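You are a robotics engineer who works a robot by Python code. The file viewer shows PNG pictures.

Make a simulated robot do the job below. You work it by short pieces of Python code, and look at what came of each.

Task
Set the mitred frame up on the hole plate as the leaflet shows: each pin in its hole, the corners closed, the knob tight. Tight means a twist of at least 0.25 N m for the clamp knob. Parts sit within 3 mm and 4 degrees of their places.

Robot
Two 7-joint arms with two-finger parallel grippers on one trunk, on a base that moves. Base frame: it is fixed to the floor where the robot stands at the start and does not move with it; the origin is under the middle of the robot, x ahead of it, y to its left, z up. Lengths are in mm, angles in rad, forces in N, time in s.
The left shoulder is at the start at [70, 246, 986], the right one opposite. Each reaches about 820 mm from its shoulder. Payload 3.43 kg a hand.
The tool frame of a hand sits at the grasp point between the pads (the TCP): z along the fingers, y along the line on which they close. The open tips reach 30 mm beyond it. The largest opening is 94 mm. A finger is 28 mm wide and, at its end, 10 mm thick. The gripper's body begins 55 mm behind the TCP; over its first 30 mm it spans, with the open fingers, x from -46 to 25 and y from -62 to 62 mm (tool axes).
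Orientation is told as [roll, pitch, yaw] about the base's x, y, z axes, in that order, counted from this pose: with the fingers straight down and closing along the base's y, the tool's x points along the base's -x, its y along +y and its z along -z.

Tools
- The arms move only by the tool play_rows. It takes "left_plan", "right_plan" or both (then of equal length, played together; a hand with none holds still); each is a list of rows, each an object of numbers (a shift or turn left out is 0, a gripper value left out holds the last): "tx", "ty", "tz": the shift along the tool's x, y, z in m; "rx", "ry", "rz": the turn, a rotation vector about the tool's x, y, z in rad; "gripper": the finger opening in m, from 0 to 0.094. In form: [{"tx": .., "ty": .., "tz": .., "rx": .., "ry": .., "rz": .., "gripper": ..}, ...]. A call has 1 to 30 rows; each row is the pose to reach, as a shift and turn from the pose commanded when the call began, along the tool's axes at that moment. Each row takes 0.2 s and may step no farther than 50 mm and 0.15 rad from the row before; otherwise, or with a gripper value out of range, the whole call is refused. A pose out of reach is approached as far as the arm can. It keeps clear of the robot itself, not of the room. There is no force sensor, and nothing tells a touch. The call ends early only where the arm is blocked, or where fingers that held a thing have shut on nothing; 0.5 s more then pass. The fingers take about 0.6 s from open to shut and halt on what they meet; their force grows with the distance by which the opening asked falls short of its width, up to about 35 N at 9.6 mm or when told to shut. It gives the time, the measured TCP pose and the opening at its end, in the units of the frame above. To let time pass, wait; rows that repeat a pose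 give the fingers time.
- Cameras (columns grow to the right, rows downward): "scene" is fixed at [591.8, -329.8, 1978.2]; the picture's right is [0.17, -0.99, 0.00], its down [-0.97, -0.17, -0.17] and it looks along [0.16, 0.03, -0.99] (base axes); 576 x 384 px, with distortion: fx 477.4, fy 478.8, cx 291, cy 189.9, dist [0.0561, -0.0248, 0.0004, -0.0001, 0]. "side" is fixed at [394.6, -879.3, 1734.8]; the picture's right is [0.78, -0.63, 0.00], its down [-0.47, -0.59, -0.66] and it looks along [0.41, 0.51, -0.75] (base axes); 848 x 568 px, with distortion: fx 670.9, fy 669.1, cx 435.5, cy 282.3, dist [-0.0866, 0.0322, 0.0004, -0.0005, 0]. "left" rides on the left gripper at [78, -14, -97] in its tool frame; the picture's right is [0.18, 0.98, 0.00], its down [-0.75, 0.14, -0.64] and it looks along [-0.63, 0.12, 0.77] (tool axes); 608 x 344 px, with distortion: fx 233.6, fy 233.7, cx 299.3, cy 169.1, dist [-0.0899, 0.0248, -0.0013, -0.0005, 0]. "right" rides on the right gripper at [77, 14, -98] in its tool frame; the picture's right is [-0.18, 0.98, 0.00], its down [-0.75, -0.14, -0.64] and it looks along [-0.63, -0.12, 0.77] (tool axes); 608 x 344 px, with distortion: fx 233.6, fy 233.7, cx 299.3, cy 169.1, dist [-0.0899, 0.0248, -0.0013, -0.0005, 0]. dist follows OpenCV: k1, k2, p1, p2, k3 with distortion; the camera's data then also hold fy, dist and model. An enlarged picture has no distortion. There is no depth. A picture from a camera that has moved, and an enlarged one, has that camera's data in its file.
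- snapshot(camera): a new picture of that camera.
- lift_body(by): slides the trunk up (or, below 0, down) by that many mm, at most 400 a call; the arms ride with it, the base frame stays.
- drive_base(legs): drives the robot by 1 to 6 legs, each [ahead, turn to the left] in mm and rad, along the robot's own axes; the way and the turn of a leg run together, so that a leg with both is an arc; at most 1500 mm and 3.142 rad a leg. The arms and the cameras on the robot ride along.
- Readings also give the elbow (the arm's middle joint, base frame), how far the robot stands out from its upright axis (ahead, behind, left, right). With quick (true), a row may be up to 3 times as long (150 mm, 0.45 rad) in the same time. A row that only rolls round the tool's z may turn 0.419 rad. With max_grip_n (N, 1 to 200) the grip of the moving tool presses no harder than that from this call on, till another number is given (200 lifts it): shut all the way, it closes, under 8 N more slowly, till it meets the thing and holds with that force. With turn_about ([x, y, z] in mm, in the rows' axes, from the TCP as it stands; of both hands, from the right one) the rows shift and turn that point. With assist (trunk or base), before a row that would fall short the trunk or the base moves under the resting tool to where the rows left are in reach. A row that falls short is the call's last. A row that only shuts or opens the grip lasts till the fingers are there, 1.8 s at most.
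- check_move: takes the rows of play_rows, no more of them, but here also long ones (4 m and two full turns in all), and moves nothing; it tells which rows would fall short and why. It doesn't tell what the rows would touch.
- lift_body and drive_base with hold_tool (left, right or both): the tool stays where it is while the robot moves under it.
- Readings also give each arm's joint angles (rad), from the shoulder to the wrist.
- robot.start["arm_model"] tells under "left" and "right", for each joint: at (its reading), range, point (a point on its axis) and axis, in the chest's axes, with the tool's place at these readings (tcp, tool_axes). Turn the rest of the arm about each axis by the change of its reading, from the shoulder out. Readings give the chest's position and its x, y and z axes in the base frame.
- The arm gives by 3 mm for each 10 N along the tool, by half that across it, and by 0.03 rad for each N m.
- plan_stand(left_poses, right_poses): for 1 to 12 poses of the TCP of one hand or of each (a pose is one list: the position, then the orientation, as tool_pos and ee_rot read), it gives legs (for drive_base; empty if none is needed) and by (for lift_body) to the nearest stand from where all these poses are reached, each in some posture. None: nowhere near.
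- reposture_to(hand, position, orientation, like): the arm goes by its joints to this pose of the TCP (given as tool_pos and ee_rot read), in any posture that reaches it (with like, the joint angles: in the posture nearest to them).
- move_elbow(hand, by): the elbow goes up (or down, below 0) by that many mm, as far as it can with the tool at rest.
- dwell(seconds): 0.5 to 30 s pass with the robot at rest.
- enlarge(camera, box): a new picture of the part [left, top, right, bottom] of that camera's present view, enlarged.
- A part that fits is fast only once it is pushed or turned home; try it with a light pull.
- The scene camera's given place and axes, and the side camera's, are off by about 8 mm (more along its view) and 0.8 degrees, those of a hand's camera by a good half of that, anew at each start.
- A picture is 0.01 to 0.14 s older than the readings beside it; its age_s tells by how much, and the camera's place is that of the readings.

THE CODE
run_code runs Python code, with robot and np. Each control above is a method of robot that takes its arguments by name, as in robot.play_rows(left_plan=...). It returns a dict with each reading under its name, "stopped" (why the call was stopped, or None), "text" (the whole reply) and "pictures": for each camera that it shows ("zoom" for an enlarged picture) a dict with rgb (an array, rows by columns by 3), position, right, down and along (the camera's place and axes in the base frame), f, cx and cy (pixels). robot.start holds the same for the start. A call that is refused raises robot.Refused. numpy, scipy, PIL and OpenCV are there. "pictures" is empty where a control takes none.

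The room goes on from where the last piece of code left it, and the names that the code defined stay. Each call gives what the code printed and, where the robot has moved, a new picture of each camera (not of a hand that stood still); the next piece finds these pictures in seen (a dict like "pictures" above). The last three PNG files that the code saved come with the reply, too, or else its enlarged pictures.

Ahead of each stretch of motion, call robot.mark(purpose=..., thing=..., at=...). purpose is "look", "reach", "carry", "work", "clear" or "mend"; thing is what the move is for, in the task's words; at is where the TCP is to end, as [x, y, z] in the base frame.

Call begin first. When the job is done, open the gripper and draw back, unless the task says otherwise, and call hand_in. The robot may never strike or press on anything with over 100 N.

Request:
begin()

```text
The code runs in /workdir/runs/start0.
time_s: 0.0
left_tool_pos: [419.3, 57.3, 1176.6]
left_ee_rot: [-0.001, 0.001, 0.0]
left_gripper_width: 93.9
left_joint angles: [2.901, 0.061, 0.714, 1.189, 0.611, -2.265, 1.463]
left_elbow: [161.3, 244.2, 1262.3]
right_tool_pos: [294.6, -203.6, 1106.5]
right_ee_rot: [0.002, -0.001, -0.001]
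right_gripper_width: 94.1
right_joint angles: [2.875, 0.955, 1.169, 2.011, 1.581, 2.44, -3.011]
right_elbow: [134.6, -468.4, 1164.7]
trunk travel left (down, up): [-566.0, 274.0]
robot x, y, heading: [0.4, -0.2, -0.002]
stands out: [470.0, 272.0, 320.0, 541.0]
chest position: [0.1, 1.1, 985.9]
chest axes: [[1.0, 0.0, -0.0001], [0.0, 1.0, 0.0001], [0.0001, -0.0001, 1.0]]
at 0 s; pictures: scene, right, left, side
```

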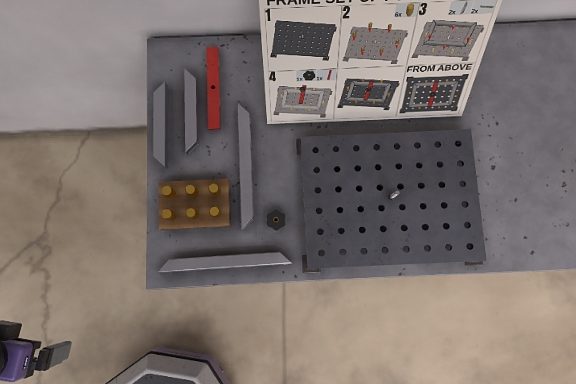

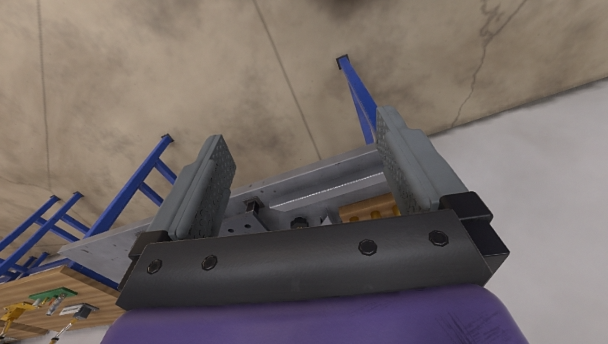

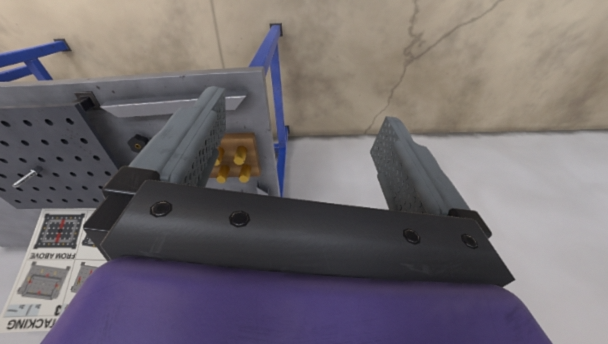

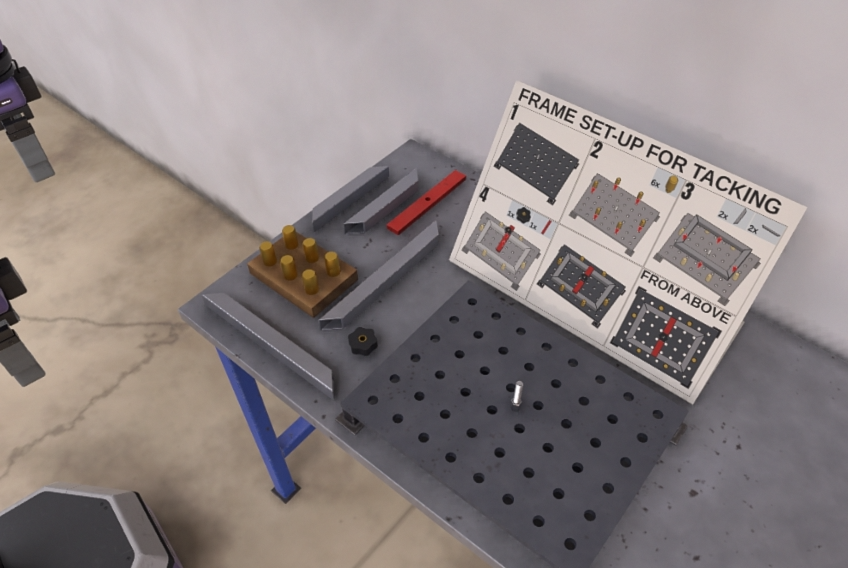

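```python
from PIL import Image
import cv2
print(robot.start.keys())
def sv(p,name):
    Image.fromarray(np.asarray(p['rgb']).astype(np.uint8)).save(name)
r=robot.enlarge(camera='side',box=[440,70,820,410]); print(r['text']); z=r['pictures']['zoom']; print({k:v for k,v in z.items() if k!='rgb'}, z['rgb'].shape)
sv(z,'a.png')
r=robot.enlarge(camera='scene',box=[255,0,505,130]); sv(r['pictures']['zoom'],'b.png')
r=robot.enlarge(camera='side',box=[600,270,740,400]); sv(r['pictures']['zoom'],'c.png')
print(robot.start['arm_model'])
```

```text
dict_keys(['stopped', 'text', 'time_s', 'left_tool_pos', 'left_ee_rot', 'left_gripper_width', 'left_joint angles', 'left_elbow', 'right_tool_pos', 'right_ee_rot', 'right_gripper_width', 'right_joint angles', 'right_elbow', 'trunk travel left (down, up)', 'robot x, y, heading', 'stands out', 'chest position', 'chest axes', 'pictures', 'arm_model'])
1.62 times; it has an f, cx and cy of its own
{'position': array([ 394.6, -879.3, 1734.8]), 'right': array([ 0.7792, -0.6268,  0.    ]), 'down': array([-0.4709, -0.5855, -0.6599]), 'along': array([ 0.4136,  0.5142, -0.7514]), 'f': 1088.8, 'cx': 108.9, 'cy': 357.8, 'age_s': 0.039} (572, 848, 3)
{'left': {'at': [2.90039, 0.06039, 0.71401, 1.18805, 0.61052, -2.26579, 1.46189], 'range': [[-1.15192, 2.96706], [-0.40143, 2.56563], [-2.56563, 2.56563], [0.03491, 2.51327], [-2.86234, 2.86234], [-2.86234, 2.86234], [-3.00197, 3.00197]], 'point': [[69.9, 177.2, 0.1], [69.9, 246.4, 0.0], [90.6, 251.6, 84.2], [160.9, 244.5, 276.5], [242.6, 190.9, 329.4], [419.7, 58.1, 381.8], [419.7, 58.1, 326.8]], 'axis': [[0.0, -1.0, 0.0001], [-0.9711, 0.0, 0.2387], [-0.2383, -0.0605, -0.9693], [0.6251, 0.7543, -0.2007], [-0.7785, 0.5838, -0.2304], [-0.861, -0.0941, 0.4998], [-0.0004, 0.0003, 1.0]], 'slides': [False,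 False, False, False, False, False, False], 'tcp': [419.7, 58.1, 191.8], 'tool_axes': [[-1.0, -0.0002, -0.0004], [-0.0002, 1.0, -0.0003], [0.0004, -0.0003, -1.0]]}, 'right': {'at': [2.87473, 0.95435, 1.16989, 2.01132, 1.58162, 2.44067, -3.00999], 'range': [[-1.15192, 2.96706], [-0.40143, 2.56563], [-2.56563, 2.56563], [0.03491, 2.51327], [-2.86234, 2.86234], [-2.86234, 2.86234], [-3.00197, 3.00197]], 'point': [[69.9, -177.0, 0.1], [69.9, -246.2, 0.1], [83.1, -317.0, 48.6], [131.1, -466.6, 180.1], [191.1, -393.0, 237.6], [294.5, -204.3, 311.4], [294.5, -204.2, 256.4]], 'axis': [[0.0, -1.0, 0.0001], [0.9646, 0.0, -0.2636], [0.1524, -0.8158, 0.5578], [-0.8042, 0.2257, 0.5498], [0.4546, 0.8295, 0.3244], [-0.1117, 0.8594, -0.499], [0.0007, 0.0015, -1.0]], 'slides': [False, False, False, False, False, False, False], 'tcp': [294.6, -204.0, 121.4], 'tool_axes': [[-1.0, 0.0019, -0.0007], [0.0019, 1.0, 0.0015], [0.0007, 0.0015, -1.0]]}}
at 0 s; pictures: a.png, b.png, c.png
```

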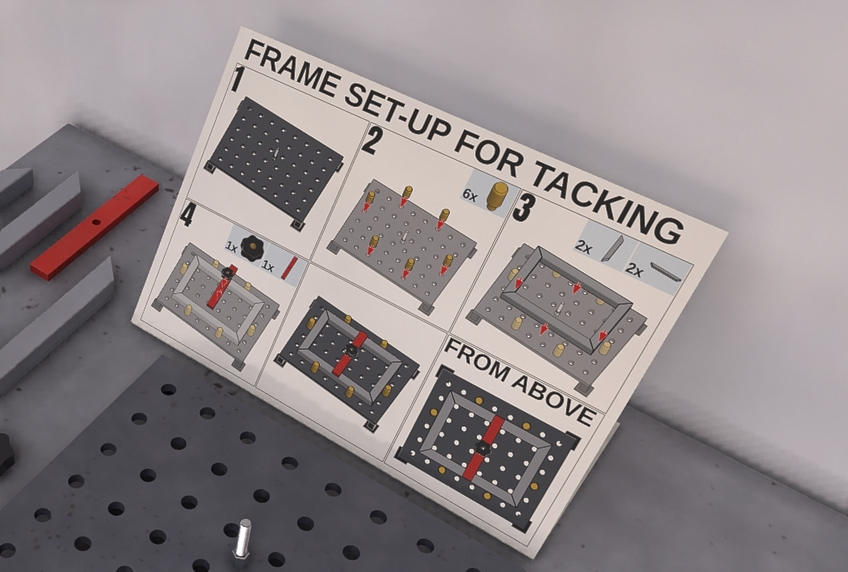

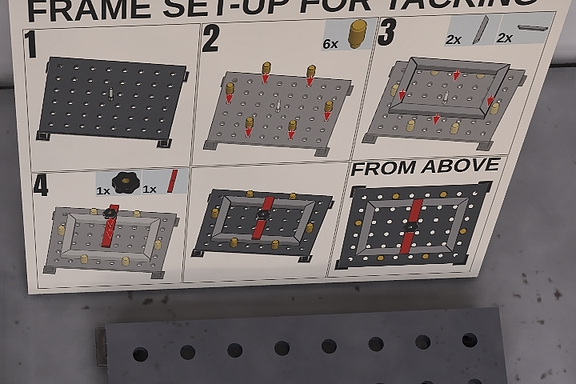

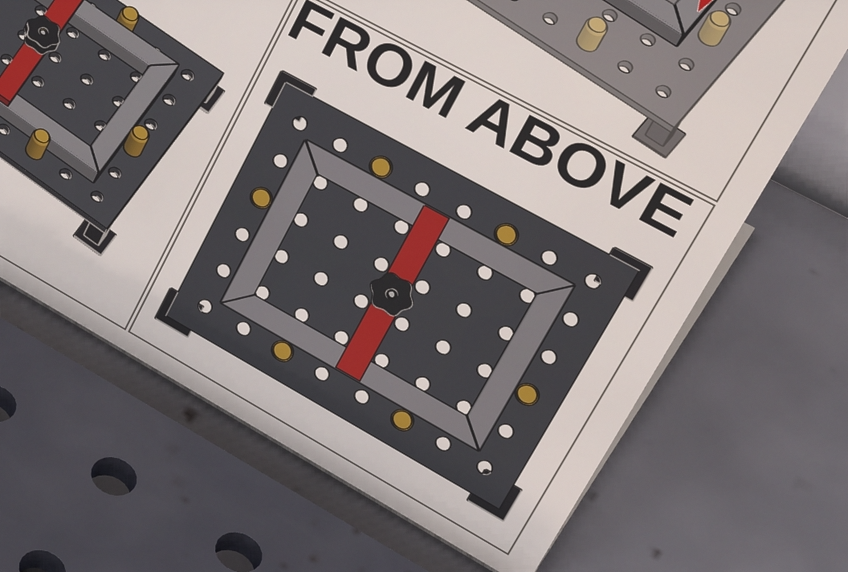

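```python
r=robot.enlarge(camera='side',box=[560,135,700,265]); sv(r['pictures']['zoom'],'a.png')
r=robot.enlarge(camera='side',box=[645,180,795,310]); sv(r['pictures']['zoom'],'b.png')
r=robot.enlarge(camera='side',box=[450,180,640,335]); sv(r['pictures']['zoom'],'c.png')
```

```text
at 0 s; pictures: a.png, b.png, c.png
```

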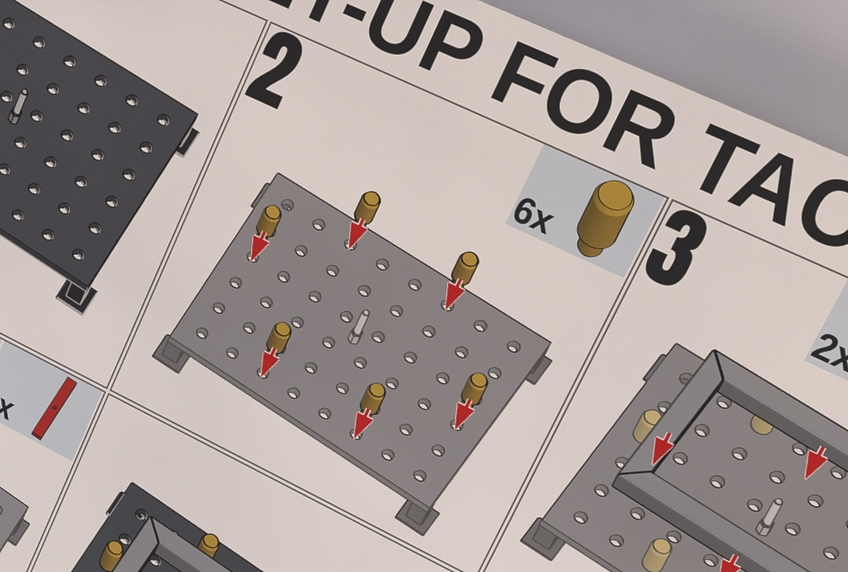

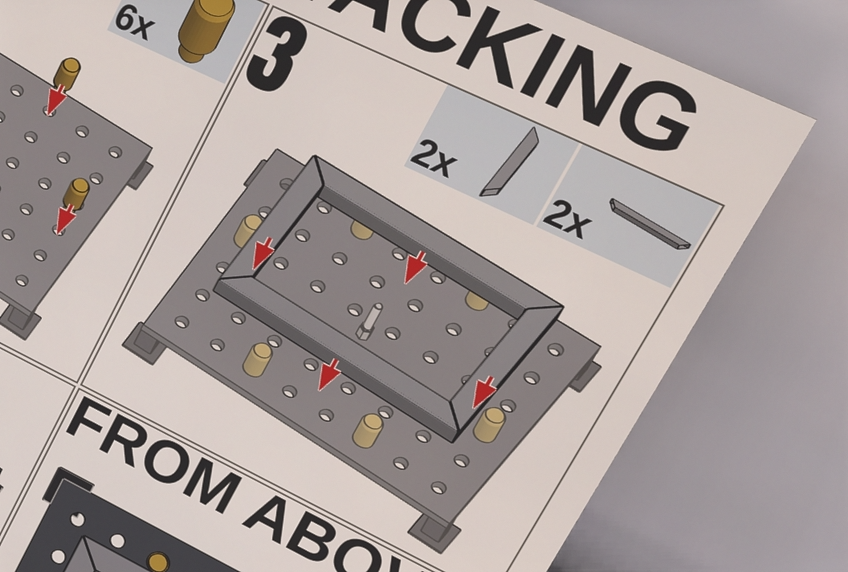

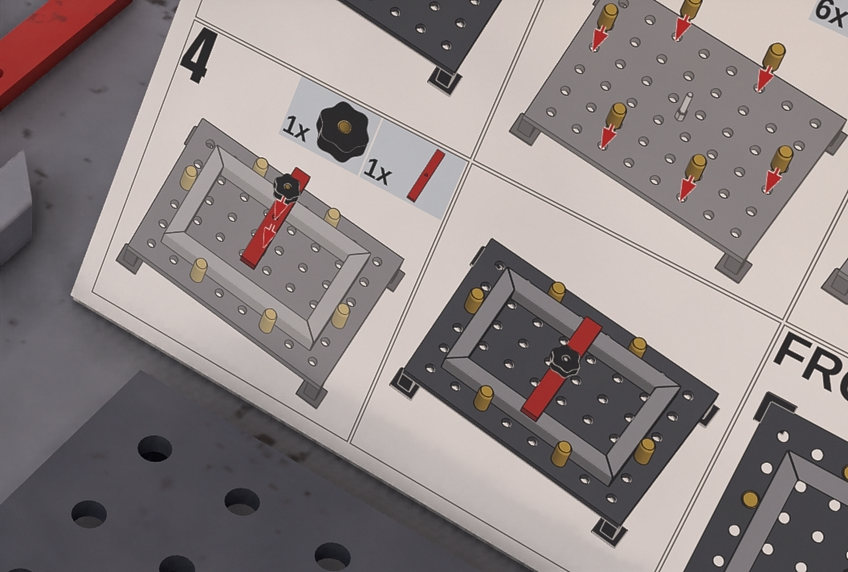

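```python
r=robot.enlarge(camera='side',box=[240,215,400,365]); sv(r['pictures']['zoom'],'a.png')
r=robot.enlarge(camera='side',box=[300,140,480,260]); sv(r['pictures']['zoom'],'b.png')
r=robot.enlarge(camera='side',box=[450,350,590,440]); sv(r['pictures']['zoom'],'c.png')
```

```text
at 0 s; pictures: a.png, b.png, c.png
```

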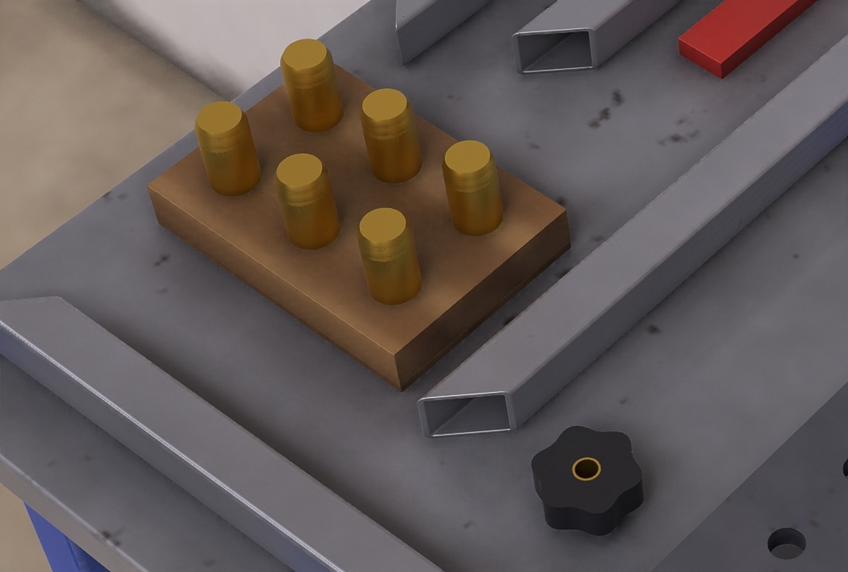

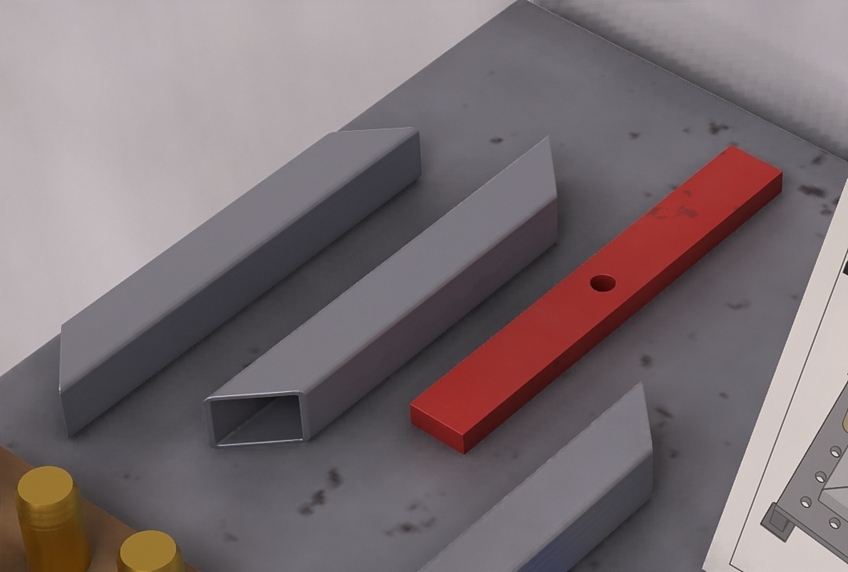

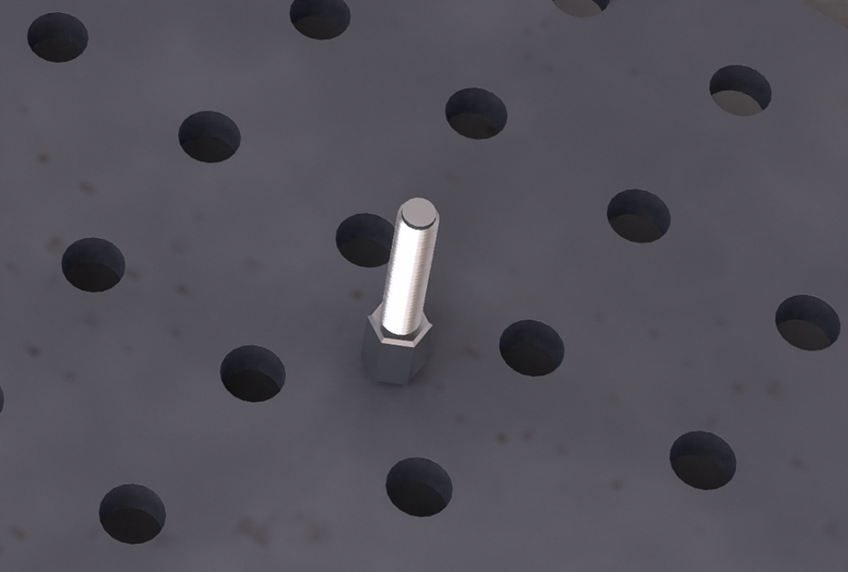

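```python
def zoom(cam,box):
    return robot.enlarge(camera=cam,box=[int(b) for b in box])['pictures']['zoom']
def meta(p): return {k:v for k,v in p.items() if k!='rgb'}
for c,p in robot.start['pictures'].items(): print(c,meta(p))
z1=zoom('scene',[140,30,310,165]); sv(z1,'a.png'); print(meta(z1),z1['rgb'].shape)
z2=zoom('scene',[145,165,305,285]); sv(z2,'b.png'); print(meta(z2))
z3=zoom('scene',[285,120,495,280]); sv(z3,'c.png'); print(meta(z3))
```

```text
scene {'position': array([ 591.8, -329.8, 1978.2]), 'right': array([ 0.1702, -0.9854,  0.    ]), 'down': array([-0.9716, -0.1678, -0.1666]), 'along': array([ 0.1641,  0.0283, -0.986 ]), 'f': 477.4, 'cx': 291.0, 'cy': 189.9, 'fy': 478.8, 'dist': array([ 0.0561, -0.0248,  0.0004, -0.0001,  0.    ]), 'model': 'radial', 'age_s': 0.032}
right {'position': array([ 217.3, -190.3, 1203.8]), 'right': array([0.1875, 0.9823, 0.0011]), 'down': array([ 0.7528, -0.1444,  0.6423]), 'along': array([ 0.631 , -0.1195, -0.7665]), 'f': 233.6, 'cx': 299.3, 'cy': 169.1, 'fy': 233.7, 'dist': array([-0.0899,  0.0248, -0.0013, -0.0005,  0.    ]), 'model': 'radial', 'age_s': 0.031}
left {'position': array([ 341.7,   43.1, 1274. ]), 'right': array([-1.856e-01,  9.827e-01, -3.000e-04]), 'down': array([0.7527, 0.1423, 0.6428]), 'along': array([ 0.6317,  0.1191, -0.7661]), 'f': 233.6, 'cx': 299.3, 'cy': 169.1, 'fy': 233.7, 'dist': array([-0.0899,  0.0248, -0.0013, -0.0005,  0.    ]), 'model': 'radial', 'age_s': 0.042}
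side {'position': array([ 394.6, -879.3, 1734.8]), 'right': array([ 0.7792, -0.6268,  0.    ]), 'down': array([-0.4709, -0.5855, -0.6599]), 'along': array([ 0.4136,  0.5142, -0.7514]), 'f': 670.9, 'cx': 435.5, 'cy': 282.3, 'fy': 669.1, 'dist': array([-0.0866,  0.0322,  0.0004, -0.0005,  0.    ]), 'model': 'radial', 'age_s': 0.039}
{'position': array([ 591.8, -329.8, 1978.2]), 'right': array([ 0.1702, -0.9854,  0.    ]), 'down': array([-0.9716, -0.1678, -0.1666]), 'along': array([ 0.1641,  0.0283, -0.986 ]), 'f': 1369.2, 'cx': 476.0, 'cy': 454.7, 'age_s': 0.032} (384, 576, 3)
{'position': array([ 591.8, -329.8, 1978.2]), 'right': array([ 0.1702, -0.9854,  0.    ]), 'down': array([-0.9716, -0.1678, -0.1666]), 'along': array([ 0.1641,  0.0283, -0.986 ]), 'f': 1534.6, 'cx': 498.9, 'cy': 79.7, 'age_s': 0.032}
{'position': array([ 591.8, -329.8, 1978.2]), 'right': array([ 0.1702, -0.9854,  0.    ]), 'down': array([-0.9716, -0.1678, -0.1666]), 'along': array([ 0.1641,  0.0283, -0.986 ]), 'f': 1150.9, 'cx': 51.5, 'cy': 167.7, 'age_s': 0.032}
at 0 s; pictures: a.png, b.png, c.png
```

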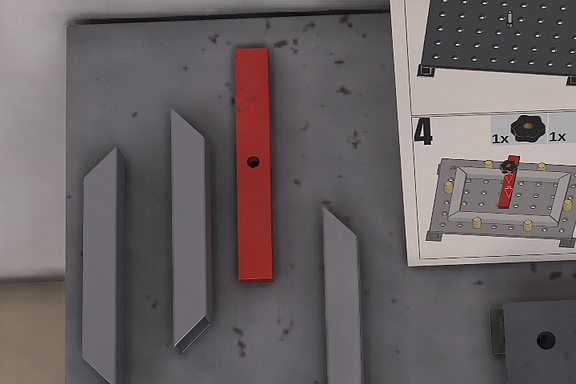

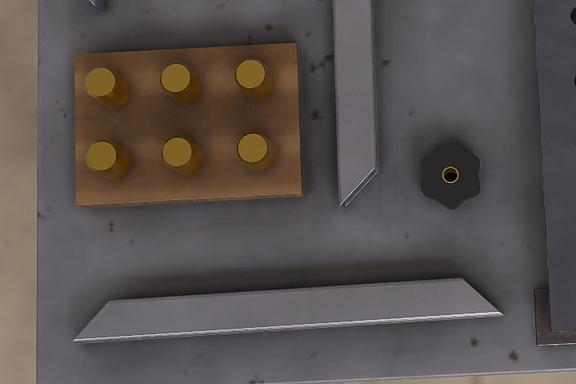

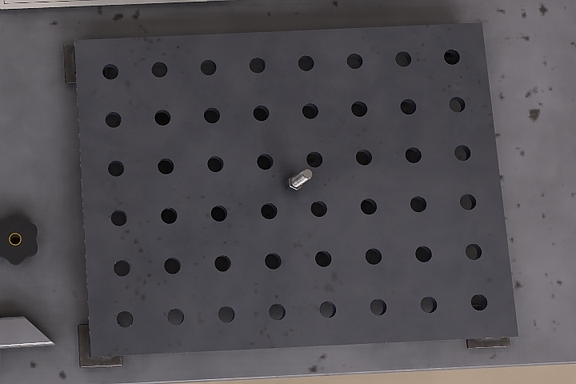

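```python
import time
CAM={c:meta(p) for c,p in robot.start['pictures'].items()}
SZ={'scene':(576,384),'side':(848,568),'left':(608,344),'right':(608,344)}
def Kd(c):
    m=CAM[c]; return np.array([[m['f'],0,m['cx']],[0,m['fy'],m['cy']],[0,0,1.]]),np.array(m['dist'])
def und(c,pts):
    K,d=Kd(c)
    return cv2.undistortPointsIter(np.array(pts,float).reshape(-1,1,2),K,d,None,None,(cv2.TERM_CRITERIA_COUNT,50,0)).reshape(-1,2)
def mosaic(cam,box,s=5.0):
    W,H=SZ[cam]; tw,th=W/s,H/s
    l,t,r,b=box
    nx=max(1,int(np.ceil((r-l-tw)/(tw*0.85)))+1); ny=max(1,int(np.ceil((b-t-th)/(th*0.85)))+1)
    n=und(cam,[[l,t],[r,t],[l,b],[r,b]]); F=CAM[cam]['f']*s
    x0,y0=n.min(0); x1,y1=n.max(0)
    cx,cy=-x0*F,-y0*F; w,h=int((x1-x0)*F),int((y1-y0)*F)
    acc=np.zeros((h,w,3),np.float32); wt=np.zeros((h,w),np.float32)
    for yy in np.linspace(t,max(t,b-th),ny):
        for xx in np.linspace(l,max(l,r-tw),nx):
            z=zoom(cam,[xx,yy,min(W,xx+tw),min(H,yy+th)])
            k=F/z['f']; M=np.array([[k,0,cx-k*z['cx']],[0,k,cy-k*z['cy']]])
            hh,ww=z['rgb'].shape[:2]
            wg=np.minimum.outer(np.minimum(np.arange(hh),np.arange(hh)[::-1]),np.minimum(np.arange(ww),np.arange(ww)[::-1])).astype(np.float32).clip(0,20)
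            im=cv2.warpAffine(z['rgb'].astype(np.float32),M,(w,h),flags=cv2.INTER_LINEAR); g=cv2.warpAffine(wg,M,(w,h))
            acc+=im*g[...,None]; wt+=g
    out=meta(z); out.update(f=F,cx=cx,cy=cy,rgb=(acc/np.maximum(wt,1e-6)[...,None]).clip(0,255).astype(np.uint8),cam=cam)
    return out
t=time.time()
S0=mosaic('scene',[135,25,500,295],5); print(time.time()-t,S0['rgb'].shape)
D0=mosaic('side',[170,130,720,568],4); print(time.time()-t,D0['rgb'].shape)
sv(S0,'S0.png'); sv(D0,'D0.png')
```

```text
21.413976669311523 (1332, 1806, 3)
47.68385553359985 (1802, 2261, 3)
at 0 s; pictures: S0.png
```

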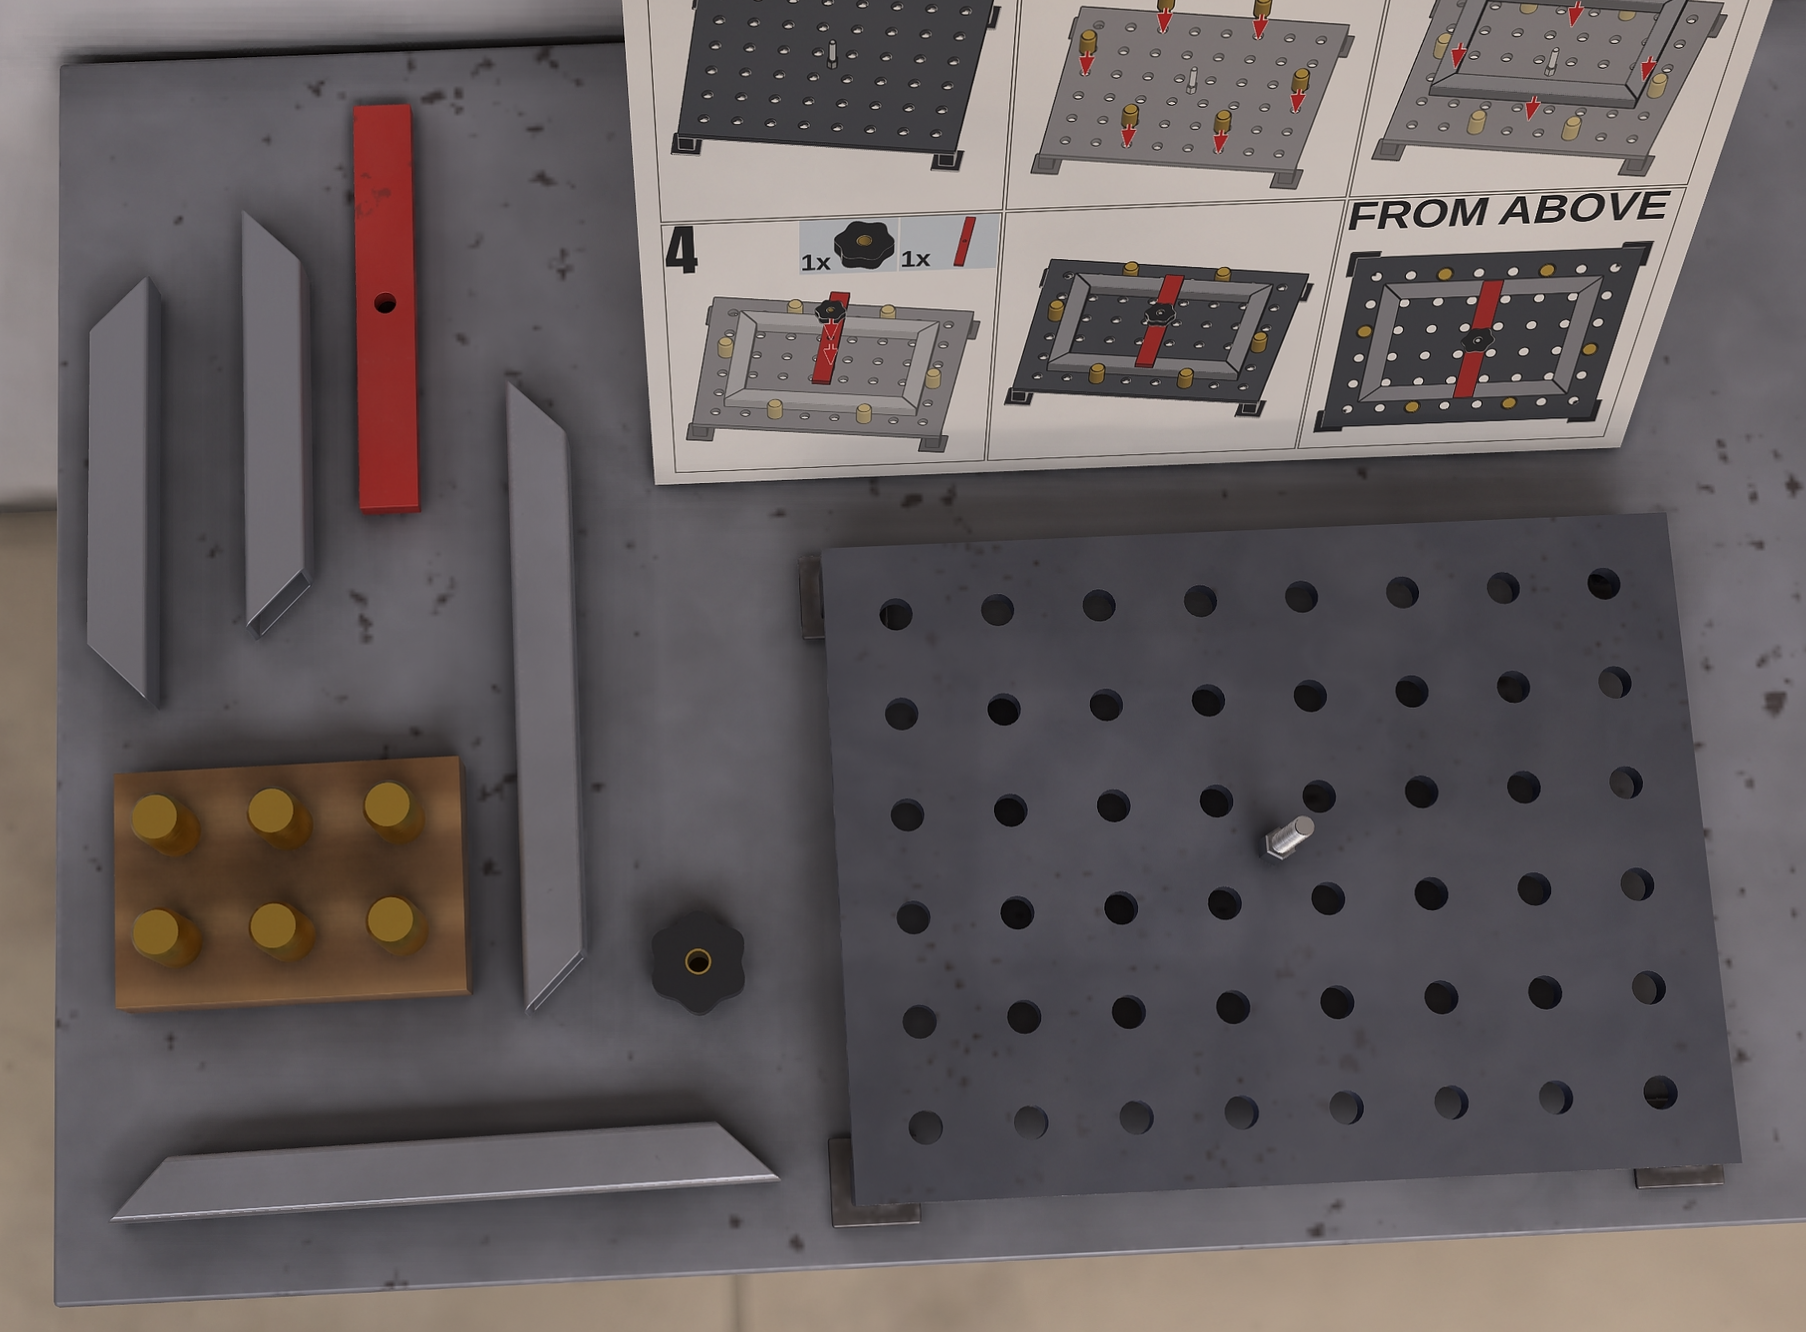

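View /workdir/runs/start0/D0.png

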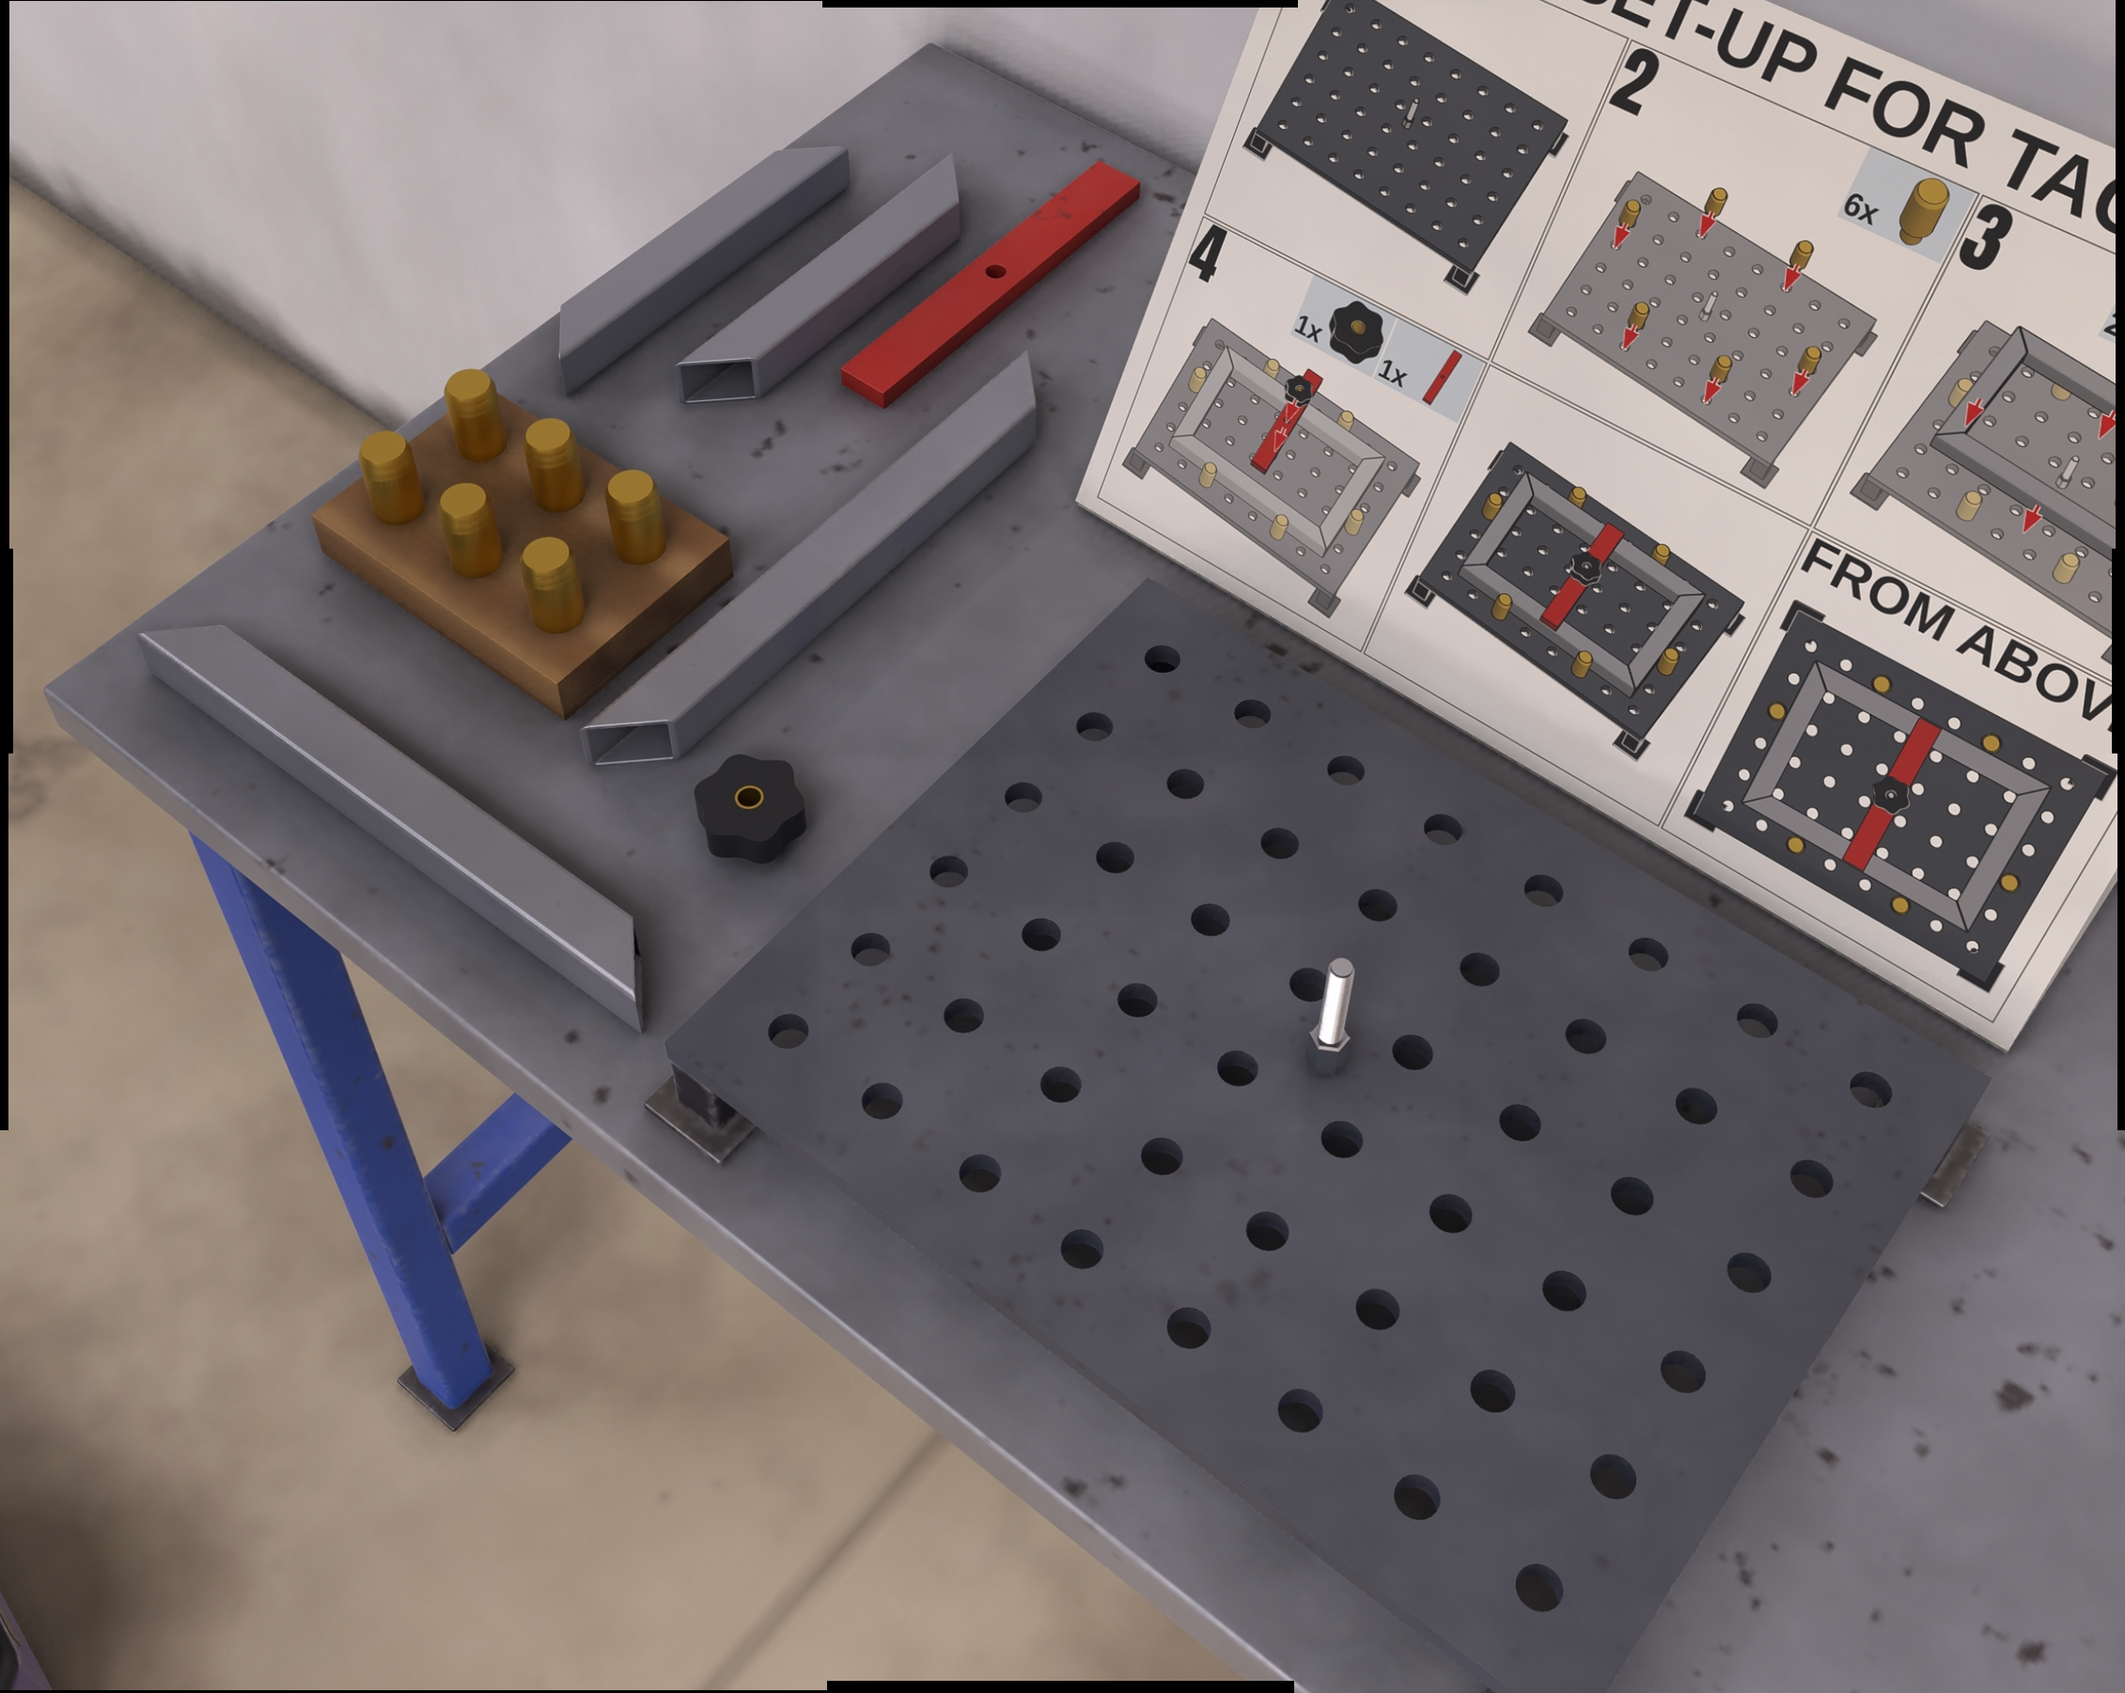

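```python
from scipy.spatial.transform import Rotation as Rot
from scipy.optimize import least_squares
from scipy import ndimage as ndi
np.set_printoptions(precision=3,suppress=True,linewidth=160)
def T_(R,p):
    T=np.eye(4); T[:3,:3]=R; T[:3,3]=p; return T
def inv(T): return T_(T[:3,:3].T,-T[:3,:3].T@T[:3,3])
def camT(p):
    R=np.array([p['right'],p['down'],p['along']]).T
    return T_(Rot.from_matrix(R).as_matrix(),np.array(p['position'],float))
def ap(T,P): P=np.asarray(P,float); return P@T[:3,:3].T+T[:3,3]
def v2T(v): return T_(Rot.from_rotvec(v[3:6]).as_matrix(),v[:3])
def T2v(T): return np.r_[T[:3,3],Rot.from_matrix(T[:3,:3]).as_rotvec()]
def proj(p,Tc,P):
    q=ap(inv(Tc),P); x=q[...,0]/q[...,2]; y=q[...,1]/q[...,2]
    if 'dist' in p:
        k1,k2,p1,p2,k3=p['dist']; r2=x*x+y*y; g=1+k1*r2+k2*r2*r2+k3*r2**3
        x,y=x*g+2*p1*x*y+p2*(r2+2*x*x), y*g+p1*(r2+2*y*y)+2*p2*x*y
    return np.stack([p['f']*x+p['cx'],p.get('fy',p['f'])*y+p['cy']],-1)
def norm(p,px):
    px=np.array(px,float).reshape(-1,2)
    if 'dist' in p:
        K=np.array([[p['f'],0,p['cx']],[0,p['fy'],p['cy']],[0,0,1.]])
        return cv2.undistortPointsIter(px.reshape(-1,1,2),K,np.array(p['dist']),None,None,(cv2.TERM_CRITERIA_COUNT,50,0)).reshape(-1,2)
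    return (px-[p['cx'],p['cy']])/p['f']
def rays(p,Tc,px):
    n=norm(p,px); d=np.c_[n,np.ones(len(n))]@Tc[:3,:3].T
    return d/np.linalg.norm(d,axis=1)[:,None]
def onz(p,Tc,px,z):
    d=rays(p,Tc,px); o=Tc[:3,3]; return o+d*((z-o[2])/d[:,2])[:,None]
def tri(obs):
    A=np.zeros((3,3)); b=np.zeros(3); L=[]
    for p,Tc,px in obs:
        d=rays(p,Tc,px)[0]; M=np.eye(3)-np.outer(d,d); A+=M; b+=M@Tc[:3,3]; L.append((M,Tc[:3,3]))
    X=np.linalg.solve(A,b); return X,max(np.linalg.norm(M@(X-o)) for M,o in L)
def hole(r,c): return np.array([125-50*r,175-50*c,0.])
HOLES=np.array([hole(r,c) for r in range(6) for c in range(8)])
k=2261/2156
cs=[(0,0),(0,7),(5,0),(5,7)]
sp=np.array([[896,614],[1604,583],[925,1127],[1660,1092]],float)
dp=np.array([[1179,668],[1898,1105],[800,1046],[1561,1611]],float)*k
X=[tri([(S0,camT(S0),a),(D0,camT(D0),b)]) for a,b in zip(sp,dp)]
print(X); X=np.array([x[0] for x in X]); print(np.linalg.norm(X[0]-X[1])/7,np.linalg.norm(X[2]-X[3])/7,np.linalg.norm(X[0]-X[2])/5,np.linalg.norm(X[1]-X[3])/5)
def pnp(p,P,px,T0):
    f=lambda v:(proj(p,T0@v2T(v),P)-px).ravel()
    s=least_squares(f,np.zeros(6),loss='soft_l1',x_scale=[1,1,1,.002,.002,.002]); return T0@v2T(s.x),f(s.x).reshape(-1,2)
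u=(X[0]+X[1]-X[2]-X[3]); yaw0=np.arctan2(u[1],u[0]); print(yaw0,X.mean(0))
TP=T_(Rot.from_euler('z',yaw0).as_matrix(),X.mean(0))
P4=np.array([hole(*c) for c in cs])
TS,e=pnp(S0,P4,sp,inv(TP)@camT(S0)); print(e)
TD,e=pnp(D0,P4,dp,inv(TP)@camT(D0)); print(e)
def samp(img,px): return ndi.map_coordinates(img,[px[...,1],px[...,0]],order=1,mode='nearest')
def circ(p,Tc,C,r0,w=2.5,img=None,sign=1,n=72,fixr=False,ang=None):
    # fit a horizontal circle near C; sign=+1: brighter outside
    if img is None:
        if 'g' not in p: p['g']=ndi.gaussian_filter(p['rgb'].astype(np.float32).mean(2),0.7)
        img=p['g']
    C=np.array(C,float); a=np.linspace(0,2*np.pi,n,endpoint=False) if ang is None else ang
    for it in range(2):
        rr=np.linspace(r0-w,r0+w,61)
        D=np.stack([np.cos(a),np.sin(a),0*a],1)
        I=samp(img,proj(p,Tc,C+D[:,None]*rr[None,:,None]))
        G=ndi.gaussian_filter1d(I,2,axis=1,order=1); G=G*sign if sign else abs(G)
        j=G[:,2:-2].argmax(1)+2; ii=np.arange(len(a)); g=G[ii,j]
        den=G[ii,j-1]-2*g+G[ii,j+1]; off=np.clip(0.5*(G[ii,j-1]-G[ii,j+1])/np.where(abs(den)>1e-9,den,1),-.5,.5)
        E=C+D*(rr[j]+off*(rr[1]-rr[0]))[:,None]
        f=lambda v:np.linalg.norm(E[:,:2]-v[:2],axis=1)-(r0 if fixr else v[2])
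        s=least_squares(f,[C[0],C[1],r0],loss='soft_l1',f_scale=0.2)
        s=least_squares(f,s.x,loss='cauchy',f_scale=0.12)
        C[:2]=s.x[:2]; res=abs(f(s.x)); w=min(w,1.5)
    return C,s.x[2],(res<0.3).mean()
for nm,p in (('S',S0),('D',D0)):
    Tc=TS if nm=='S' else TD
    for it in range(2):
        o=[circ(p,Tc,h,8) for h in HOLES]; ok=np.array([x[2]>0.75 for x in o])
        px=proj(p,Tc,np.array([x[0] for x in o]))
        Tc,e=pnp(p,HOLES[ok],px[ok],Tc)
    print(nm,ok.sum(),np.mean([x[1] for x in o]),e.std(0),abs(e).max())
    p['hobs']=(HOLES[ok],px[ok])
    if nm=='S':TS=Tc
    else: TD=Tc
    W=camT(p)@inv(Tc); print(W[:3,3],Rot.from_matrix(W[:3,:3]).as_euler('xyz',degrees=True))
```

```text
[(array([ 895.422, -343.271,  847.701]), np.float64(8.86396775780229)), (array([ 972.792, -685.818,  840.475]), np.float64(9.972903160566517)), (array([ 651.657, -395.803,  845.769]), np.float64(7.299551541909881)), (array([ 728.315, -739.678,  836.777]), np.float64(8.122574705489798))]
50.17857392565725 50.347315176830634 49.87360602295634 50.0733426852869
0.21455424149879151 [ 812.047 -541.142  842.68 ]
[[-0.28   0.029]
 [ 0.082  0.02 ]
 [ 0.231 -0.158]
 [-0.044  0.11 ]]
[[ 0.318 -0.142]
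 [-0.113  0.12 ]
 [-0.276  0.212]
 [ 0.096 -0.178]]
S 48 8.092151781150951 [0.049 0.063] 0.17004574550537654
[ 805.104 -537.037  839.062] [ 0.691  0.348 12.529]
D 48 8.072989994721736 [0.029 0.057] 0.12105242914412884
[ 814.488 -548.325  855.139] [ 0.154  0.069 12.206]
at 0 s; pictures: none, as the robot has not moved
```

```python
def t2(a,b): 
    X,e=tri([(S0,TS,a),(D0,TD,np.array(b)*k)]); return X,round(e,2)
pts={'pinA0':((154,816),(477,391)),'pinA1':((271,810),(556,442)),'pinA2':((387,804),(640,495)),
'pinB0':((155,931),(388,455)),'pinB1':((273,925),(470,509)),'pinB2':((390,919),(553,564)),
'knob':((698,961),(760,808)),'straphole':((385,302),(1010,275)),'stud':((1304,826),(1361,982)),
'strap fl':((354,106),(1117,163)),'strap fr':((409,104),(1157,185)),'strap nl':((360,508),(854,377)),'strap nr':((417,506),(896,400)),
'tableNL':((55,1302),(45,699)),'tableFL':((61,66),(944,43)),
'blockNR':((467,990),(566,693)),'blockNL':((115,1007),(316,522)),'blockFR':((459,756),(740,546)),
'L1 a':((111,1219),(140,643)),'L1 b':((167,1157),(226,634)),'L1 c':((717,1122),(642,931)),'L1 d':((779,1177),(644,1008)),
'L2 a':((526,1007),(590,738)),'L2 b':((582,951),(683,731)),'L2 c':((566,432),(1050,410)),'L2 d':((507,380),(1043,355)),
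'S1 a':((148,276),(859,149)),'S1 b':((90,332),(790,152)),'S1 c':((87,643),(569,311)),'S1 d':((146,701),(568,362)),
'S2 a':((243,209),(966,155)),'S2 b':((300,260),(972,202)),'S2 c':((304,568),(766,364)),'S2 d':((247,627),(688,369)),
}
M={}
for n,(a,b) in pts.items(): M[n]=t2(a,b); print(n,*M[n])
print('leaflet BL',t2((655,484),(1091,509)),'BR',t2((1620,447),(2038,1066)))
```

```text
pinA0 [ 37.674 532.84   18.089] 0.3
pinA1 [ 37.577 477.697  18.703] 0.12
pinA2 [ 38.106 422.817  18.45 ] 0.01
pinB0 [-17.791 532.805  18.347] 0.34
pinB1 [-17.291 477.522  18.022] 0.14
pinB2 [-17.168 422.605  18.614] 0.27
knob [-38.929 279.19  -21.185] 0.04
straphole [312.377 426.744 -37.486] 0.09
stud [-0.112 -0.021 67.52 ] 0.06
strap fl [422.626 440.606 -38.29 ] 0.55
strap fr [422.596 412.037 -38.964] 0.22
strap nl [203.619 442.048 -41.219] 0.12
strap nr [202.841 412.639 -39.095] 0.26
tableNL [-187.582  598.894  -52.399] 0.41
tableFL [457.554 597.445 -50.049] 0.24
blockNR [-47.593 391.375 -20.746] 0.4
blockNL [-48.105 561.899 -22.449] 0.02
blockFR [ 68.116 392.544 -21.278] 0.17
L1 a [-149.792  563.467  -20.048] 0.58
L1 b [-121.759  536.611  -19.342] 0.47
L1 c [-117.137  273.391  -20.559] 0.06
L1 d [-144.558  244.825  -17.965] 0.12
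L2 a [-58.113 363.66  -20.485] 0.7
L2 b [-30.839 334.753 -19.871] 0.94
L2 c [231.811 334.505 -19.577] 0.14
L2 d [261.493 363.379 -21.133] 0.2
S1 a [324.262 544.323 -19.516] 0.06
S1 b [296.883 572.841 -19.602] 1.68
S1 c [133.733 575.993 -22.927] 0.25
S1 d [102.616 545.135 -18.188] 0.78
S2 a [358.849 496.091 -20.655] 0.17
S2 b [329.431 467.108 -19.544] 0.16
S2 c [166.823 467.305 -19.919] 0.05
S2 d [138.272 495.456 -19.512] 0.7
leaflet BL (array([210.862, 291.356, -45.372]), np.float64(0.16)) BR (array([ 208.779, -208.623,  -44.118]), np.float64(0.22))
at 0 s; pictures: none, as the robot has not moved
```

```python
def ortho(p,Tc,ur,vr,z,s=4,grid=10,gain=1.0):
    us=np.arange(ur[1],ur[0],-1/s); vs=np.arange(vr[1],vr[0],-1/s)
    U,V=np.meshgrid(us,vs,indexing='ij'); px=proj(p,Tc,np.stack([U,V,0*U+z],-1)).astype(np.float32)
    im=cv2.remap(np.ascontiguousarray(p['rgb']),px[...,0],px[...,1],cv2.INTER_CUBIC)
    im=(im*gain).clip(0,255).astype(np.uint8)
    if grid:
        ov=im.copy()
        for u in np.arange(np.ceil(ur[0]/grid)*grid,ur[1],grid):
            y=int(round((ur[1]-u)*s)); cv2.line(ov,(0,y),(im.shape[1],y),(0,255,0),1)
        for v in np.arange(np.ceil(vr[0]/grid)*grid,vr[1],grid):
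            x=int(round((vr[1]-v)*s)); cv2.line(ov,(x,0),(x,im.shape[0]),(0,255,0),1)
        im=cv2.addWeighted(ov,.18,im,.82,0)
        for u in np.arange(np.ceil(ur[0]/grid)*grid,ur[1],grid):
            cv2.putText(im,str(int(u)),(0,int((ur[1]-u)*s)+4),0,.35,(255,255,0),1)
        for v in np.arange(np.ceil(vr[0]/grid)*grid,vr[1],grid):
            cv2.putText(im,str(int(v)),(int((vr[1]-v)*s)-10,10),0,.35,(255,255,0),1)
    return im
def svi(im,n): Image.fromarray(im).save(n)
for n in ['pinA0','pinA1','pinA2','pinB0','pinB1','pinB2']:
    C=M[n][0]; a=circ(S0,TS,C,10.5,sign=-1); b=circ(D0,TD,C,10.5,sign=-1)
    X=tri([(S0,TS,proj(S0,TS,a[0])),(D0,TD,proj(D0,TD,b[0]))]); print(n,a[1:],b[1:],X); M[n]=X
for n,r0,sg in [('knob',5,1),('straphole',6,1),('stud',4,0)]:
    C=M[n][0]; a=circ(S0,TS,C,r0,w=1.2,sign=sg); b=circ(D0,TD,C,r0,w=1.2,sign=sg)
    X=tri([(S0,TS,proj(S0,TS,a[0])),(D0,TD,proj(D0,TD,b[0]))]); print(n,a[1:],b[1:],X)
svi(ortho(S0,TS,(90,440),(395,600),-20,s=3.5,gain=1.4),'a.png')
svi(ortho(S0,TS,(-170,280),(230,580),-20,s=3,gain=1.4),'b.png')
def vert(p,Tc,C,hr,zr,s=10,grid=5,gain=1.0,dirv=None):
    # rectify on the vertical plane through C facing the camera
    d=np.array(C[:2])-Tc[:2,3]; d/=np.linalg.norm(d); h=np.array([d[1],-d[0],0]) if dirv is None else np.array(dirv,float)
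    R=np.array([[0,0,1],-h,np.cross([0,0,1],-h)]).T
    F=T_(R,[C[0],C[1],0]); return ortho(p,inv(F)@Tc,zr,hr,0,s,grid,gain)
svi(np.hstack([vert(D0,TD,M['pinB2'][0],(-20,20),(-45,40),gain=1.4),vert(D0,TD,[0,0,0],(-20,20),(-10,75)),vert(D0,TD,M['knob'][0],(-32,32),(-75,10),gain=2.2)]),'c.png')
```

```text
pinA0 (np.float64(10.48288451738578), np.float64(0.8888888888888888)) (np.float64(9.256424047609206), np.float64(0.6527777777777778)) (array([ 37.375, 533.227,  17.308]), np.float64(0.16228754571016057))
pinA1 (np.float64(10.480977543489475), np.float64(1.0)) (np.float64(10.605075750792272), np.float64(0.9444444444444444)) (array([ 37.321, 477.566,  20.339]), np.float64(0.06164555322985859))
pinA2 (np.float64(10.49180518169965), np.float64(1.0)) (np.float64(10.587458003852946), np.float64(0.9444444444444444)) (array([ 37.795, 422.669,  20.237]), np.float64(0.03655006629931286))
pinB0 (np.float64(10.471853386871881), np.float64(0.8194444444444444)) (np.float64(10.519270551310557), np.float64(0.6527777777777778)) (array([-18.061, 532.037,  20.336]), np.float64(0.06658506724356197))
pinB1 (np.float64(10.489725606303901), np.float64(1.0)) (np.float64(10.57010571604569), np.float64(0.9027777777777778)) (array([-17.643, 477.132,  20.326]), np.float64(0.0726608643613837))
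pinB2 (np.float64(10.492517427075072), np.float64(1.0)) (np.float64(10.53284558765097), np.float64(0.9027777777777778)) (array([-17.154, 422.246,  20.214]), np.float64(0.06661285280277425))
knob (np.float64(5.170633726425747), np.float64(1.0)) (np.float64(5.118067154223119), np.float64(1.0)) (array([-38.894, 279.348, -21.821]), np.float64(0.032276488884220196))
straphole (np.float64(5.604457558083538), np.float64(1.0)) (np.float64(5.491931603245954), np.float64(1.0)) (array([312.314, 426.891, -37.693]), np.float64(0.019185299667189997))
stud (np.float64(4.4515916743605), np.float64(0.7361111111111112)) (np.float64(4.426668326103395), np.float64(0.7222222222222222)) (array([ 0.153,  0.012, 67.177]), np.float64(0.07168340128088928))
at 0 s; pictures: a.png, b.png, c.png
```

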